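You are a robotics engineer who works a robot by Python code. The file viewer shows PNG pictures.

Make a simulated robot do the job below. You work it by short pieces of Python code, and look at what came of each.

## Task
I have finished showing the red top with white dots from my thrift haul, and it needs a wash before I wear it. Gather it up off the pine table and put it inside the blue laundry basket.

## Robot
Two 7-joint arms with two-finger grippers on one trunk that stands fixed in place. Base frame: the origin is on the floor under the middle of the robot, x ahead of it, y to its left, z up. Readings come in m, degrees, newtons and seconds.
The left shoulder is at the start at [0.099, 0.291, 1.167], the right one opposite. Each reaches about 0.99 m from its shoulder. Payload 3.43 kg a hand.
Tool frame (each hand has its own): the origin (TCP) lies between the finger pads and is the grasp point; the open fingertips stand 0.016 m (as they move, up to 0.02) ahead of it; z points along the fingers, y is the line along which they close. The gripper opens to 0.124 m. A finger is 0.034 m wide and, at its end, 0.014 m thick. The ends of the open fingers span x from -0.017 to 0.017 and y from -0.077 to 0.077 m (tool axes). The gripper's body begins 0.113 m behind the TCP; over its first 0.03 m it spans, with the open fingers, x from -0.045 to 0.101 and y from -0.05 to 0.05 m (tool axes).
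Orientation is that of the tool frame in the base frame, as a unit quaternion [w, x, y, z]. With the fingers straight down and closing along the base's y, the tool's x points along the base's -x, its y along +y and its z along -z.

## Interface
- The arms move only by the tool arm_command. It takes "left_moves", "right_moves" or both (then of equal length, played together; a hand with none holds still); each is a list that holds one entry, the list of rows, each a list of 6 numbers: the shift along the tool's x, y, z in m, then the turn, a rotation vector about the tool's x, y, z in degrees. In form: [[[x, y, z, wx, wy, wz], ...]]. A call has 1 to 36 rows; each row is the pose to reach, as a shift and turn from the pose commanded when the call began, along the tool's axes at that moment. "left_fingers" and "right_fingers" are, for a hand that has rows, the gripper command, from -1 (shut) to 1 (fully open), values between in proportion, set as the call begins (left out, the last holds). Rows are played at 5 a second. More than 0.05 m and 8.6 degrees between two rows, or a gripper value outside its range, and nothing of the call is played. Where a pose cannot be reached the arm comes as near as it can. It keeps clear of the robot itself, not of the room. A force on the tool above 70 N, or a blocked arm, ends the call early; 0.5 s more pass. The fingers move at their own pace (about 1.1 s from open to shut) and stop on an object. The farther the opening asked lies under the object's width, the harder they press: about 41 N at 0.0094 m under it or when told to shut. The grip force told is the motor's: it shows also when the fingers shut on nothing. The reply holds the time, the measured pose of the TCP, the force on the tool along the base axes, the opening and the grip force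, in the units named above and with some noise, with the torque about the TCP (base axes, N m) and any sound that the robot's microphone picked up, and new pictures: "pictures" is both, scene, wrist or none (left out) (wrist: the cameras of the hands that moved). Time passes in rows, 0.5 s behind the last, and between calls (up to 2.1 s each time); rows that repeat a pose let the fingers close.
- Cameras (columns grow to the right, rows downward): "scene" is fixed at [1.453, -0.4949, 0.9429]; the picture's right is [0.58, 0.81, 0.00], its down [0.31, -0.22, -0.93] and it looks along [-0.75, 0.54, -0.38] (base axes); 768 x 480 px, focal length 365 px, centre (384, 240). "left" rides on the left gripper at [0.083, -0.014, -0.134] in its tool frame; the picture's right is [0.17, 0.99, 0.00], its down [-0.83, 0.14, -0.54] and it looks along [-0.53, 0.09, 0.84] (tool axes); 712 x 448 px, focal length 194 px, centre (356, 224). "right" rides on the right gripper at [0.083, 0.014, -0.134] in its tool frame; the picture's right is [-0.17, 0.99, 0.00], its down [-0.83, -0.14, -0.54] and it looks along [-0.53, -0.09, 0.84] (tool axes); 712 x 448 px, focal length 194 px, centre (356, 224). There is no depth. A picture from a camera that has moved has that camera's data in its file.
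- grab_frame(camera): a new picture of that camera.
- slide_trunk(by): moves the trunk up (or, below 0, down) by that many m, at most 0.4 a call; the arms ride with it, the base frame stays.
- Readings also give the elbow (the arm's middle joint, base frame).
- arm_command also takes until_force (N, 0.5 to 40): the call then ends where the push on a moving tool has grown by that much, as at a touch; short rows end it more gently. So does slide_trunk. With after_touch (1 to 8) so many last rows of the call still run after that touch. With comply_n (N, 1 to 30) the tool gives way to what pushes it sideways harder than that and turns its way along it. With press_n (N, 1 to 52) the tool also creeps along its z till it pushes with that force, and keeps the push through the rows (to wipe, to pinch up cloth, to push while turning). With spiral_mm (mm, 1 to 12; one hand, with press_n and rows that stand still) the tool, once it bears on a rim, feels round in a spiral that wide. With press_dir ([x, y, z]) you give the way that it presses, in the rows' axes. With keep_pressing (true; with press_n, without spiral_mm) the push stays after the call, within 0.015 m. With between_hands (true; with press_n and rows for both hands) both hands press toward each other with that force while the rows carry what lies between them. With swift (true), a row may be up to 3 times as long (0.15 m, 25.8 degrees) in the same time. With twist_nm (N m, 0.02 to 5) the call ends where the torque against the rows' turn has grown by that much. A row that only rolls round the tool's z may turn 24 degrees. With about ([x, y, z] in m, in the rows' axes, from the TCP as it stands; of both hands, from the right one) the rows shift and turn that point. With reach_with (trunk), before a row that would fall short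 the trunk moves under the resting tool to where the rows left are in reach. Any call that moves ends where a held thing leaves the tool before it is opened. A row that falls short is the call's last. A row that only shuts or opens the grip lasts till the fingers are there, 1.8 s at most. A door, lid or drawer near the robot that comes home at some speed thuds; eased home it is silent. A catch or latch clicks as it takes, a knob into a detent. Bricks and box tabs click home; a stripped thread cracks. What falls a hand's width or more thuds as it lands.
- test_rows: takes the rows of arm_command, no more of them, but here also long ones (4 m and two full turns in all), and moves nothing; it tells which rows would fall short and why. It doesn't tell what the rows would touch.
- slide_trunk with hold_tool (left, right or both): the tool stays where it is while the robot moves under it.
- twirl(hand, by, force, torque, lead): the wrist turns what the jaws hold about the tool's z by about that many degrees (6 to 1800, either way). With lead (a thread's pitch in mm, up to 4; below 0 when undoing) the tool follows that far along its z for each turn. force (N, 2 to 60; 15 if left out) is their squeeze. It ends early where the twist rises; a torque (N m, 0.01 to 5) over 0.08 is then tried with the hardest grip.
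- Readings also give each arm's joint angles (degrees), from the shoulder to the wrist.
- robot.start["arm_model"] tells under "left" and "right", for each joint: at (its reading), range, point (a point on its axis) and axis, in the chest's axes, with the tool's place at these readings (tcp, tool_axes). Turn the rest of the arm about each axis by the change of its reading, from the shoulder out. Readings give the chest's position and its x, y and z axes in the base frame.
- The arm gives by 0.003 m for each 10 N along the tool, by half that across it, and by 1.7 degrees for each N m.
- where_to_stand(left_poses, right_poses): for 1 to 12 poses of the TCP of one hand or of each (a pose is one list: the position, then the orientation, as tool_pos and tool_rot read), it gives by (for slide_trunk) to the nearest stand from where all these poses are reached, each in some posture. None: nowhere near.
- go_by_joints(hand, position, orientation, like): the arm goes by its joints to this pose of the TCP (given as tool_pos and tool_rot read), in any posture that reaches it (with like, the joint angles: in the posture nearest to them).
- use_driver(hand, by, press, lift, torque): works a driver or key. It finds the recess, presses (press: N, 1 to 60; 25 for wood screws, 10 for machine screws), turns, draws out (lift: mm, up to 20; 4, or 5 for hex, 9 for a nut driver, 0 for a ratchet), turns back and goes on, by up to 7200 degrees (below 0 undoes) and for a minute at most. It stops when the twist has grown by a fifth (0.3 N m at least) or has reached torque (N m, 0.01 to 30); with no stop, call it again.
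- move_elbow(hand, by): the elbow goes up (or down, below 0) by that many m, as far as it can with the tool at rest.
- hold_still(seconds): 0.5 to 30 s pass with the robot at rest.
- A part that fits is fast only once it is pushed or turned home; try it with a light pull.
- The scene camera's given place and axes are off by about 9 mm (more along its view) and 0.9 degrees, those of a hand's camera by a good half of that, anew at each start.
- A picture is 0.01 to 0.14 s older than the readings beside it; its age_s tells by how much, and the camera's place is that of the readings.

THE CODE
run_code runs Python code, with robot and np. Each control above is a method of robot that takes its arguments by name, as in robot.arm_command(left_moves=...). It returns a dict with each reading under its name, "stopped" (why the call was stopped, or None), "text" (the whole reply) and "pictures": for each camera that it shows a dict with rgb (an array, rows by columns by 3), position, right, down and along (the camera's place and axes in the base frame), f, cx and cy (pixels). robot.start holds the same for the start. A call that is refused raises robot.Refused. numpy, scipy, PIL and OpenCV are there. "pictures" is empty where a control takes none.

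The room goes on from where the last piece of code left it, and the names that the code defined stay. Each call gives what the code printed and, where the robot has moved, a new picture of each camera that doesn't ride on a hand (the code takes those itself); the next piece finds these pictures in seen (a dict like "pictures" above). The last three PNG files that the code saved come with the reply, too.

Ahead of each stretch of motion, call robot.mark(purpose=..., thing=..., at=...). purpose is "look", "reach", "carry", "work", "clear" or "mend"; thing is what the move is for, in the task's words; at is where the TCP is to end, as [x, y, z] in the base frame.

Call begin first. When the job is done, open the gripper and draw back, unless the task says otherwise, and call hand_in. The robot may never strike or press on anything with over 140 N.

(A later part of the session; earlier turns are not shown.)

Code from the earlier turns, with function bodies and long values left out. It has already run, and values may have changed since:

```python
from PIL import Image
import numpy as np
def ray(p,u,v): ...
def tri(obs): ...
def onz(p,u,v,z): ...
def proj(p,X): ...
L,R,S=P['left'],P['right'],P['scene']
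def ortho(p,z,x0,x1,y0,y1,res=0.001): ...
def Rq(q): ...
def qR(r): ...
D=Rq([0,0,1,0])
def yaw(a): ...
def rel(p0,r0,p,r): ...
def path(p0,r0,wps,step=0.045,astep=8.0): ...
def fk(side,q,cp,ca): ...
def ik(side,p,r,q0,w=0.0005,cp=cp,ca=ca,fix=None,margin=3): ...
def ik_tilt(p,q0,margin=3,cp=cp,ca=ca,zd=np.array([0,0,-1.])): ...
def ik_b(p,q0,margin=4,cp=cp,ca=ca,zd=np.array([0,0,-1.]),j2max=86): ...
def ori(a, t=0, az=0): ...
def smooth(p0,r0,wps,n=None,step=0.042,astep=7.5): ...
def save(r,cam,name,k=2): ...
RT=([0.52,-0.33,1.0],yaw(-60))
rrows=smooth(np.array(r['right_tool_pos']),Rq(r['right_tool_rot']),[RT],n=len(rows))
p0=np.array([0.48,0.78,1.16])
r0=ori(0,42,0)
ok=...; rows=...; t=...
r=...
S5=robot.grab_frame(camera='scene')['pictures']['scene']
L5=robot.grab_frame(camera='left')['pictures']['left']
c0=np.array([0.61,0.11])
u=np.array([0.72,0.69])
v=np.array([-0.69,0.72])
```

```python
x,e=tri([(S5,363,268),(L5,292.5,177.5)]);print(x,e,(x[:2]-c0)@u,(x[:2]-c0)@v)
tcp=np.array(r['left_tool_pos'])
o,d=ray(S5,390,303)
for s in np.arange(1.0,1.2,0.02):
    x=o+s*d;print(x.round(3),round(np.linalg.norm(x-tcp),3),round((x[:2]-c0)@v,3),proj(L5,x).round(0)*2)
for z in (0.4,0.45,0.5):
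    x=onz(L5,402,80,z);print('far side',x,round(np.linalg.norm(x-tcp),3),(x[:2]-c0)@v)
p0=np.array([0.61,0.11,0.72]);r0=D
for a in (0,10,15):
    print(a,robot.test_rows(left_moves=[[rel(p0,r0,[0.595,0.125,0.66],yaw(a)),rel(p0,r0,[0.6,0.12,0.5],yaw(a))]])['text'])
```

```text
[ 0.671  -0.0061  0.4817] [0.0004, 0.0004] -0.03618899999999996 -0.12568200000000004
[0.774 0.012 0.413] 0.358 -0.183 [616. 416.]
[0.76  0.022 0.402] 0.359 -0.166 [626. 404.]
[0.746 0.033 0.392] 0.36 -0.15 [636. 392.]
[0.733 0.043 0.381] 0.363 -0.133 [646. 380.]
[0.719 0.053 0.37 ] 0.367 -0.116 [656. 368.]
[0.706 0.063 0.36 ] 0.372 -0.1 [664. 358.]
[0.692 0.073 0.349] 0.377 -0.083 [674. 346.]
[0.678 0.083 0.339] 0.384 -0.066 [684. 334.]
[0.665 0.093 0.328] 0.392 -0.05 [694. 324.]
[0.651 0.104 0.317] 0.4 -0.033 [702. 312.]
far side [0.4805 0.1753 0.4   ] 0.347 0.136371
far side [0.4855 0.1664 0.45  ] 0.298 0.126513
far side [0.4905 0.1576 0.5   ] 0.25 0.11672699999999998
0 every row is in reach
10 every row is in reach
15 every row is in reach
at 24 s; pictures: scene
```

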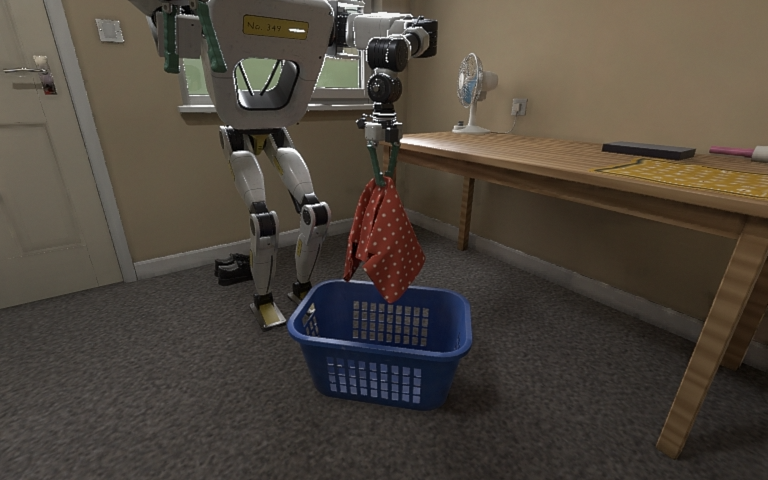

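```python
def ony(p,uu,vv,y):
    o,d=ray(p,uu,vv);return (o+d*(y-o[1])/d[1]).round(3)
print('knee',ony(S5,263,222,-0.11),ony(S5,314,213,0.11),'ankle',ony(S5,263,300,-0.11),ony(S5,302,288,0.11))
rows=smooth(p0,r0,[([0.606,0.114,0.49],yaw(8))],step=0.035)
t=robot.test_rows(left_moves=[rows])['text'];print(len(rows),t)
if t.startswith('every'):
    robot.mark(purpose='carry',thing='red top with white dots',at=[0.606,0.114,0.29])
    r=robot.arm_command(left_moves=[rows])
    print(r['text'])
    if not r['stopped']:
        r=robot.slide_trunk(by=-0.2)
        print(r['text'])
    L6=save(robot.grab_frame(camera='left'),'left','a.png');R6=save(robot.grab_frame(camera='right'),'right','b.png')
```

```text
knee [ 0.137 -0.11   0.487] [0.112 0.11  0.474] ankle [-0.02 -0.11  0.07] [-0.101  0.11   0.021]
9 every row is in reach
time: 26.5
left_tool_pos: [0.6024, 0.1121, 0.4856]
left_tool_rot: [-0.002, -0.066, 0.998, 0.0]
left_force: [-0.2, 0.7, -1.4]
left_wrist_torque: [0.0, -0.03, -0.01]
left_grip_width: 0.0045
left_gripper_force: 12.6
left_joint angles: [95.1, -1.0, -109.8, 37.7, -55.5, -4.3, 140.2]
left_elbow: [0.4284, 0.2506, 0.9711]
right_tool_pos: [0.523, -0.329, 1.0007]
right_tool_rot: [0.002, 0.499, 0.866, -0.001]
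right_force: [-0.1, -0.6, -0.3]
right_wrist_torque: [0.0, -0.01, 0.0]
right_grip_width: 0.1239
right_gripper_force: 0.1
right_joint angles: [167.4, 43.6, -121.5, 115.3, -77.3, 26.5, -144.0]
right_elbow: [0.33, -0.5348, 1.3575]
left joints allow a turn about the tool's z of: [340.0, -190.0]
trunk travel left (down, up): [-0.319, 0.272]
chest position: [0.083, 0.0, 1.1791]
chest axes: [[0.8215, 0.0, -0.5702], [0.0, 1.0, 0.0], [0.5702, 0.0, 0.8215]]
time: 30.2
left_tool_pos: [0.6032, 0.1123, 0.2869]
left_tool_rot: [0.001, -0.071, 0.997, 0.0]
left_force: [-0.6, 0.3, -0.4]
left_wrist_torque: [-0.02, -0.01, -0.02]
left_grip_width: 0.0045
left_gripper_force: 13.2
left_joint angles: [85.7, 8.6, -61.8, 55.6, -68.4, -47.3, 122.8]
left_elbow: [0.4162, 0.3187, 0.679]
right_tool_pos: [0.5342, -0.3286, 0.7623]
right_tool_rot: [-0.031, 0.498, 0.866, -0.019]
right_force: [0.1, -0.2, -0.6]
right_wrist_torque: [-0.01, 0.02, 0.02]
right_grip_width: 0.1239
right_gripper_force: 0.1
right_joint angles: [168.8, 47.8, -112.3, 120.6, -83.6, 25.0, -141.0]
right_elbow: [0.3933, -0.5566, 1.1043]
trunk travel left (down, up): [-0.119, 0.472]
chest position: [0.1386, 0.0004, 0.973]
chest axes: [[0.7109, 0.0, -0.7033], [0.0, 1.0, 0.0], [0.7033, 0.0, 0.7109]]
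the right hand was carried 0.013 m aside
at 30 s; pictures: scene, a.png, b.png
```

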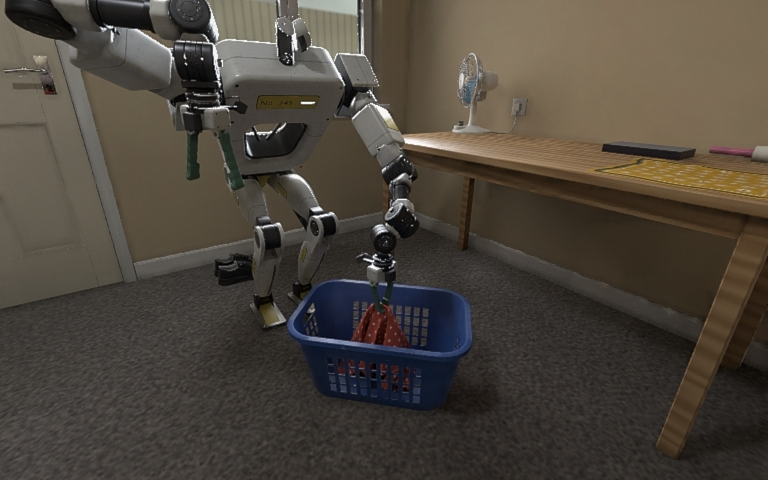

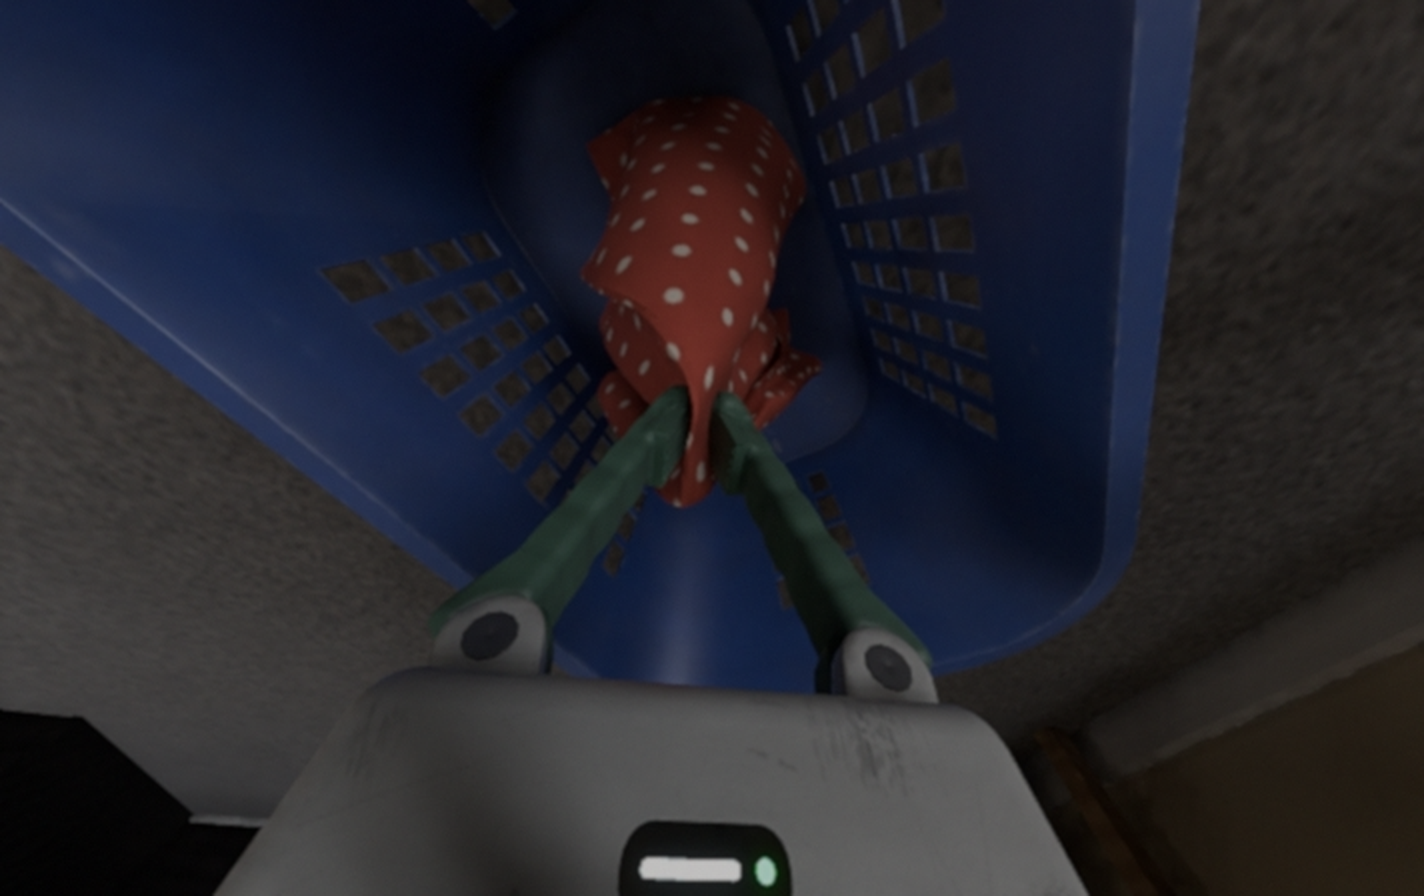

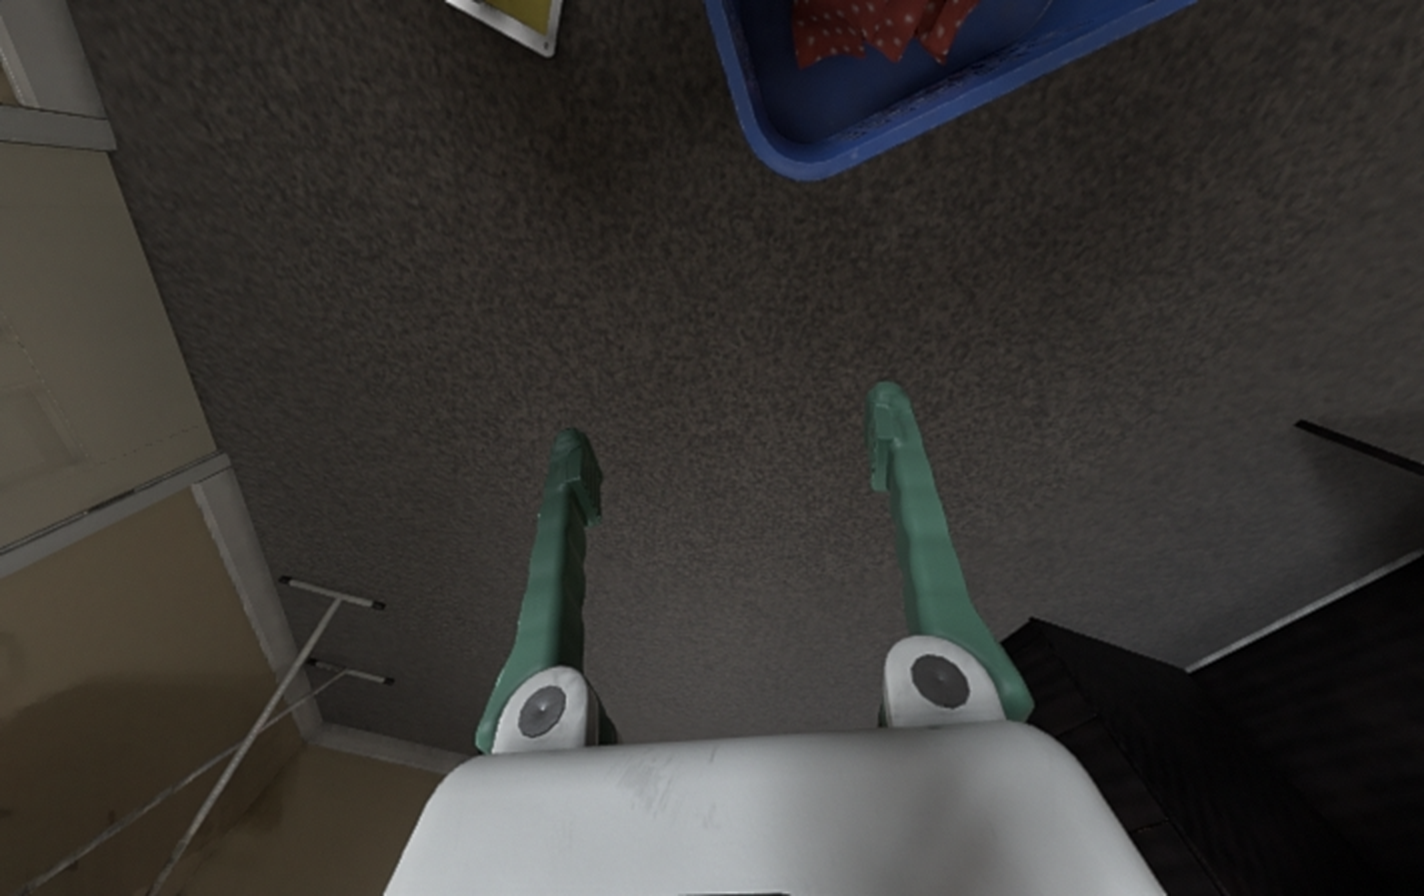

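```python
p0=np.array(r['left_tool_pos']);r0=Rq(r['left_tool_rot'])
for z in (0.18,0.19,0.2,0.22):
    tg=[0.59,0.105,z]
    rows=smooth(p0,r0,[(tg,r0)],step=0.03)
    t=robot.test_rows(left_moves=[rows])['text'];print(z,len(rows),t)
    if t.startswith('every'): break
if t.startswith('every'):
    robot.mark(purpose='carry',thing='red top with white dots',at=tg)
    r=robot.arm_command(left_moves=[rows]);print(r['text'])
    if not r['stopped']:
        robot.mark(purpose='clear',thing='red top with white dots',at=tg)
        r=robot.arm_command(left_moves=[[[0]*6]],left_fingers=1,pictures='wrist');print(r['text'])
        save(r,'left','a.png')
```

```text
0.18 6 every row is in reach
time: 32.0
left_tool_pos: [0.5897, 0.1042, 0.1802]
left_tool_rot: [-0.001, -0.069, 0.998, 0.001]
left_force: [0.7, 0.6, 0.8]
left_wrist_torque: [-0.01, -0.01, -0.02]
left_grip_width: 0.0045
left_gripper_force: 13.3
left_joint angles: [83.6, -2.1, -67.4, 26.2, -44.8, -35.7, 100.2]
left_elbow: [0.4038, 0.246, 0.6666]
right_tool_pos: [0.534, -0.3287, 0.7622]
right_tool_rot: [-0.031, 0.498, 0.866, -0.019]
right_force: [0.5, 0.1, -0.5]
right_wrist_torque: [0.0, 0.05, 0.0]
right_grip_width: 0.1239
right_gripper_force: 0.1
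right_joint angles: [168.8, 47.8, -112.3, 120.7, -83.6, 25.0, -141.0]
right_elbow: [0.3933, -0.5566, 1.1043]
left joints allow a turn about the tool's z of: [340.0, -170.0]
trunk travel left (down, up): [-0.119, 0.472]
chest position: [0.1384, 0.0003, 0.9731]
chest axes: [[0.711, 0.0, -0.7032], [0.0, 1.0, 0.0001], [0.7032, 0.0, 0.711]]
time: 33.3
left_tool_pos: [0.5898, 0.1043, 0.1804]
left_tool_rot: [0.0, -0.069, 0.998, 0.001]
left_force: [0.8, 0.2, 0.7]
left_mean force: [-0.14, 0.12, 0.46]
left_wrist_torque: [0.0, 0.03, 0.03]
left_grip_width: 0.124
left_gripper_force: 0.1
left_joint angles: [83.6, -2.0, -67.5, 26.5, -44.8, -35.8, 100.3]
left_elbow: [0.4033, 0.2475, 0.6679]
right_tool_pos: [0.5341, -0.3286, 0.762]
right_tool_rot: [-0.031, 0.498, 0.866, -0.019]
right_force: [0.3, -0.4, -1.2]
right_mean force: [0.24, -0.06, 0.02]
right_wrist_torque: [0.02, 0.02, -0.03]
right_grip_width: 0.1239
right_gripper_force: 0.0
right_joint angles: [168.8, 47.8, -112.3, 120.6, -83.6, 25.0, -141.0]
right_elbow: [0.3933, -0.5566, 1.1043]
left joints allow a turn about the tool's z of: [340.0, -170.0]
trunk travel left (down, up): [-0.119, 0.472]
chest position: [0.1384, 0.0004, 0.973]
chest axes: [[0.711, 0.0, -0.7032], [0.0, 1.0, 0.0], [0.7032, 0.0, 0.711]]
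at 33 s; pictures: scene, a.png
```

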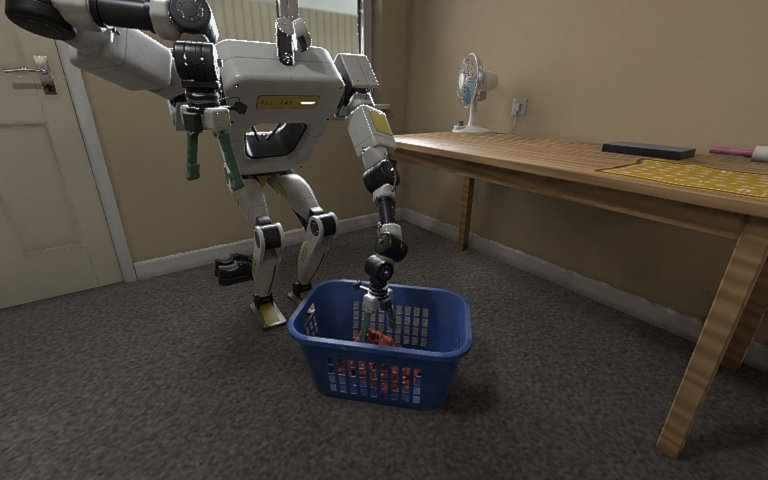

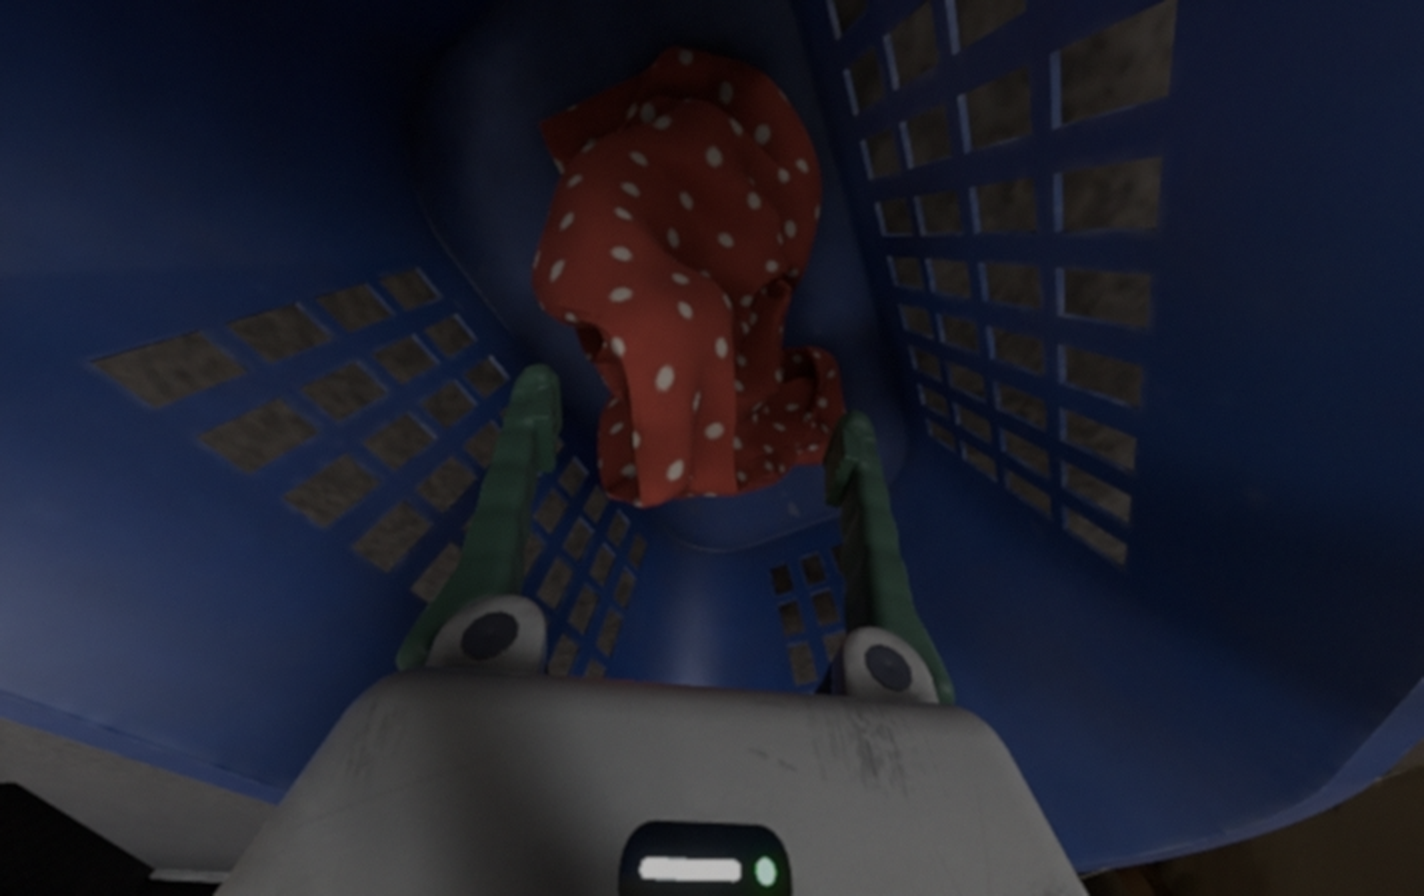

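```python
p0=np.array(r['left_tool_pos']);r0=Rq(r['left_tool_rot'])
rows=smooth(p0,r0,[([0.59,0.105,0.33],r0)],step=0.04)
t=robot.test_rows(left_moves=[rows])['text'];print(len(rows),t)
if t.startswith('every'):
    robot.mark(purpose='clear',thing='blue laundry basket',at=[0.59,0.105,0.53])
    r=robot.arm_command(left_moves=[rows]);print(r['stopped'],r['left_tool_pos'],r['left_elbow'])
    if not r['stopped']:
        r=robot.slide_trunk(by=0.2);print(r['text'])
    L7=save(robot.grab_frame(camera='left'),'left','a.png')
    S7=robot.grab_frame(camera='scene')['pictures']['scene']
    Image.fromarray(((S7['rgb'].astype(float)+S['rgb'])/2).astype(np.uint8)).resize((1536,960),Image.LANCZOS).save('b.png')
```

```text
6 every row is in reach
None [0.59, 0.1071, 0.3288] [0.4151, 0.3269, 0.6796]
time: 38.1
left_tool_pos: [0.5901, 0.1055, 0.5269]
left_tool_rot: [-0.003, -0.071, 0.997, 0.0]
left_force: [-0.3, -0.1, -0.4]
left_wrist_torque: [0.0, 0.03, 0.02]
left_grip_width: 0.124
left_gripper_force: 0.0
left_joint angles: [73.7, 2.6, -40.2, 49.0, -69.7, -62.4, 107.4]
left_elbow: [0.3602, 0.2861, 0.8832]
right_tool_pos: [0.5355, -0.3296, 0.9612]
right_tool_rot: [-0.033, 0.498, 0.866, -0.018]
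right_force: [0.3, 0.0, 0.7]
right_wrist_torque: [-0.01, -0.03, -0.01]
right_grip_width: 0.1239
right_gripper_force: 0.0
right_joint angles: [154.9, 43.3, -113.2, 108.4, -83.6, 23.6, -148.7]
right_elbow: [0.3654, -0.5342, 1.3073]
trunk travel left (down, up): [-0.319, 0.272]
chest position: [0.0818, -0.0001, 1.1797]
chest axes: [[0.8213, 0.0, -0.5704], [0.0, 1.0, 0.0], [0.5704, 0.0, 0.8213]]
at 38 s; pictures: scene, a.png, b.png
```

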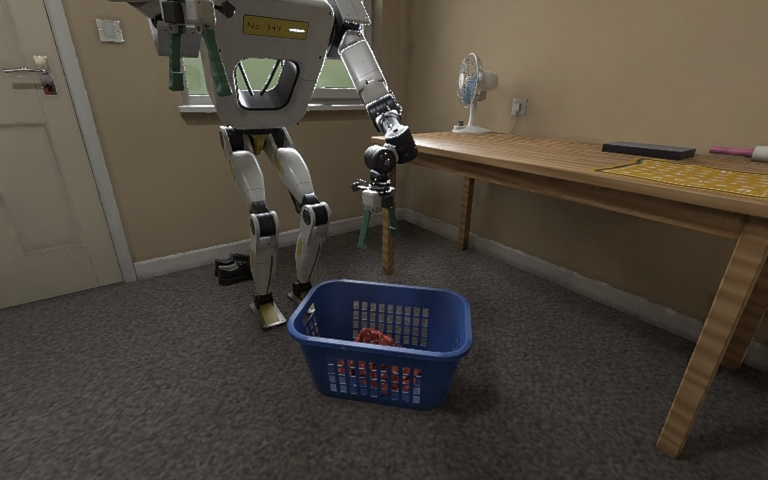

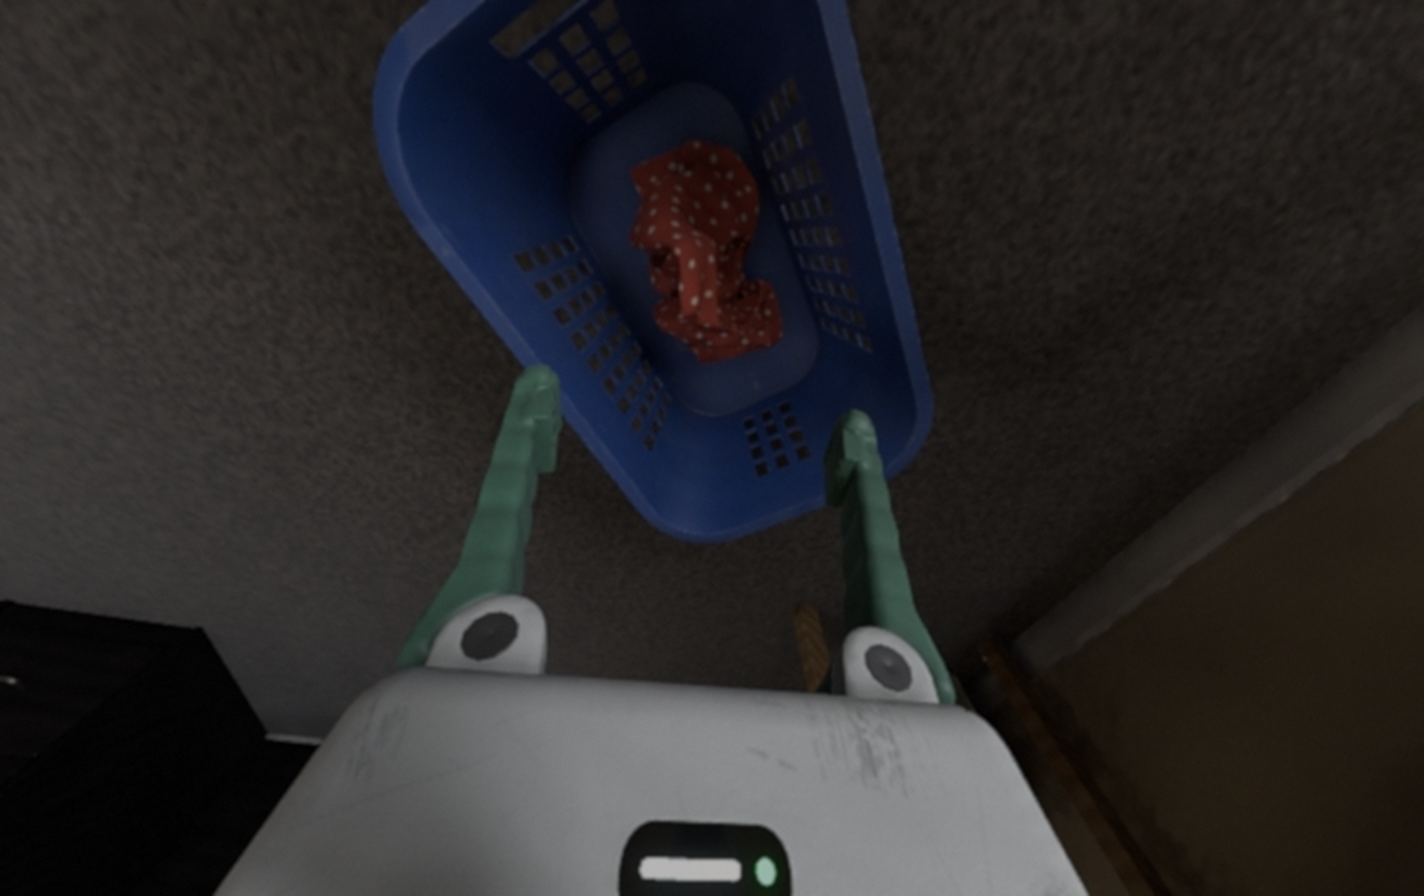

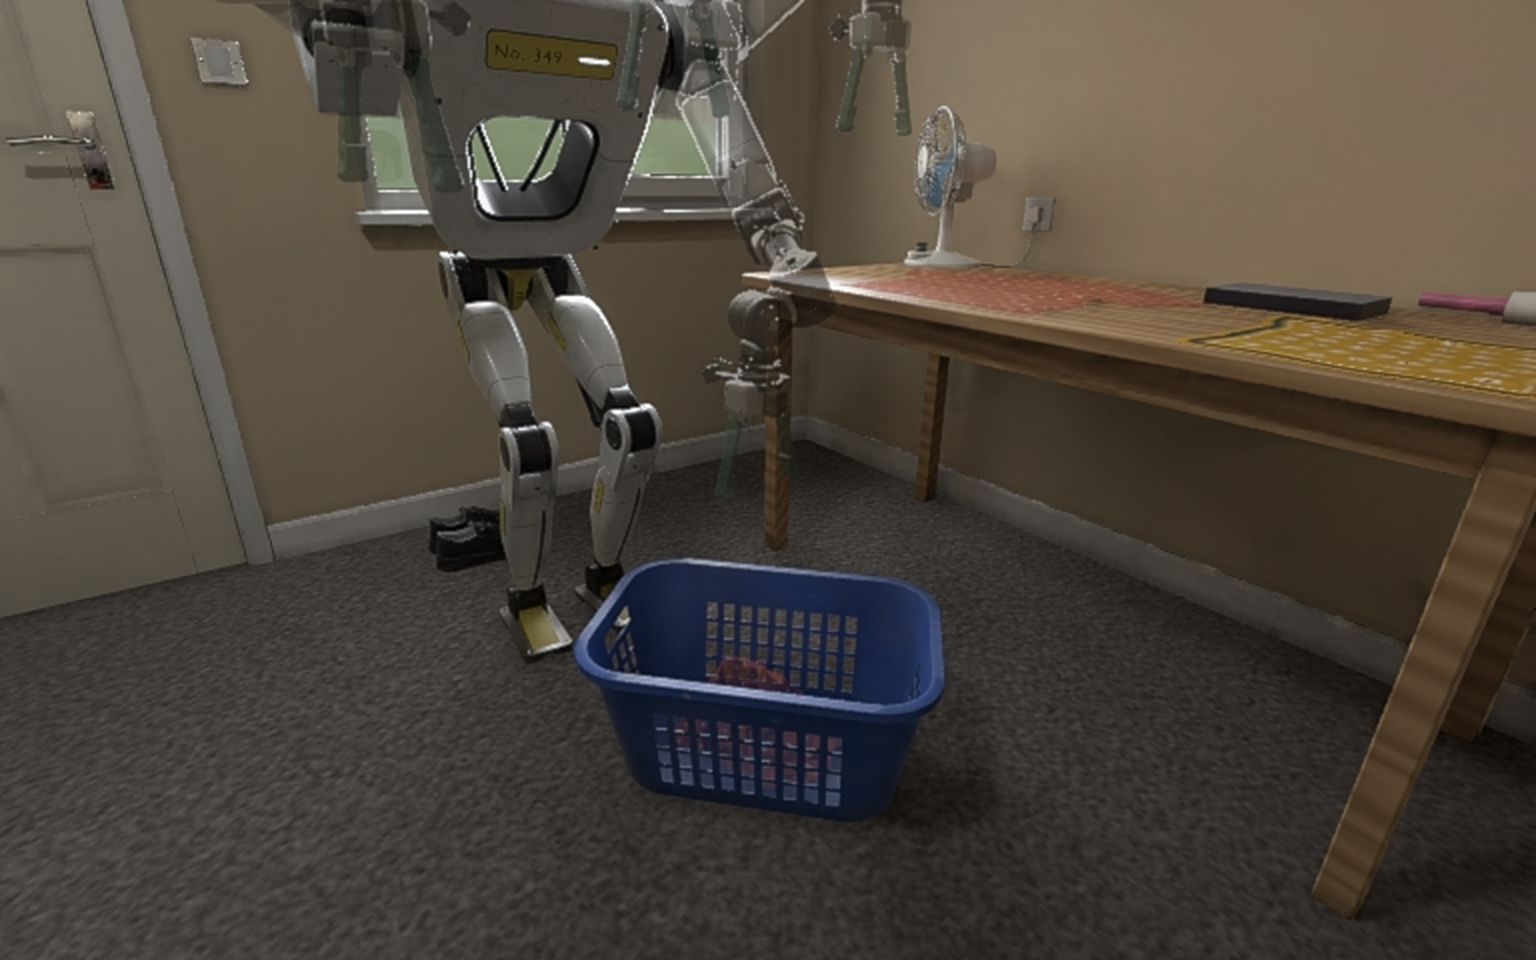

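Request:
hand_in()

```text
Handed in.
```

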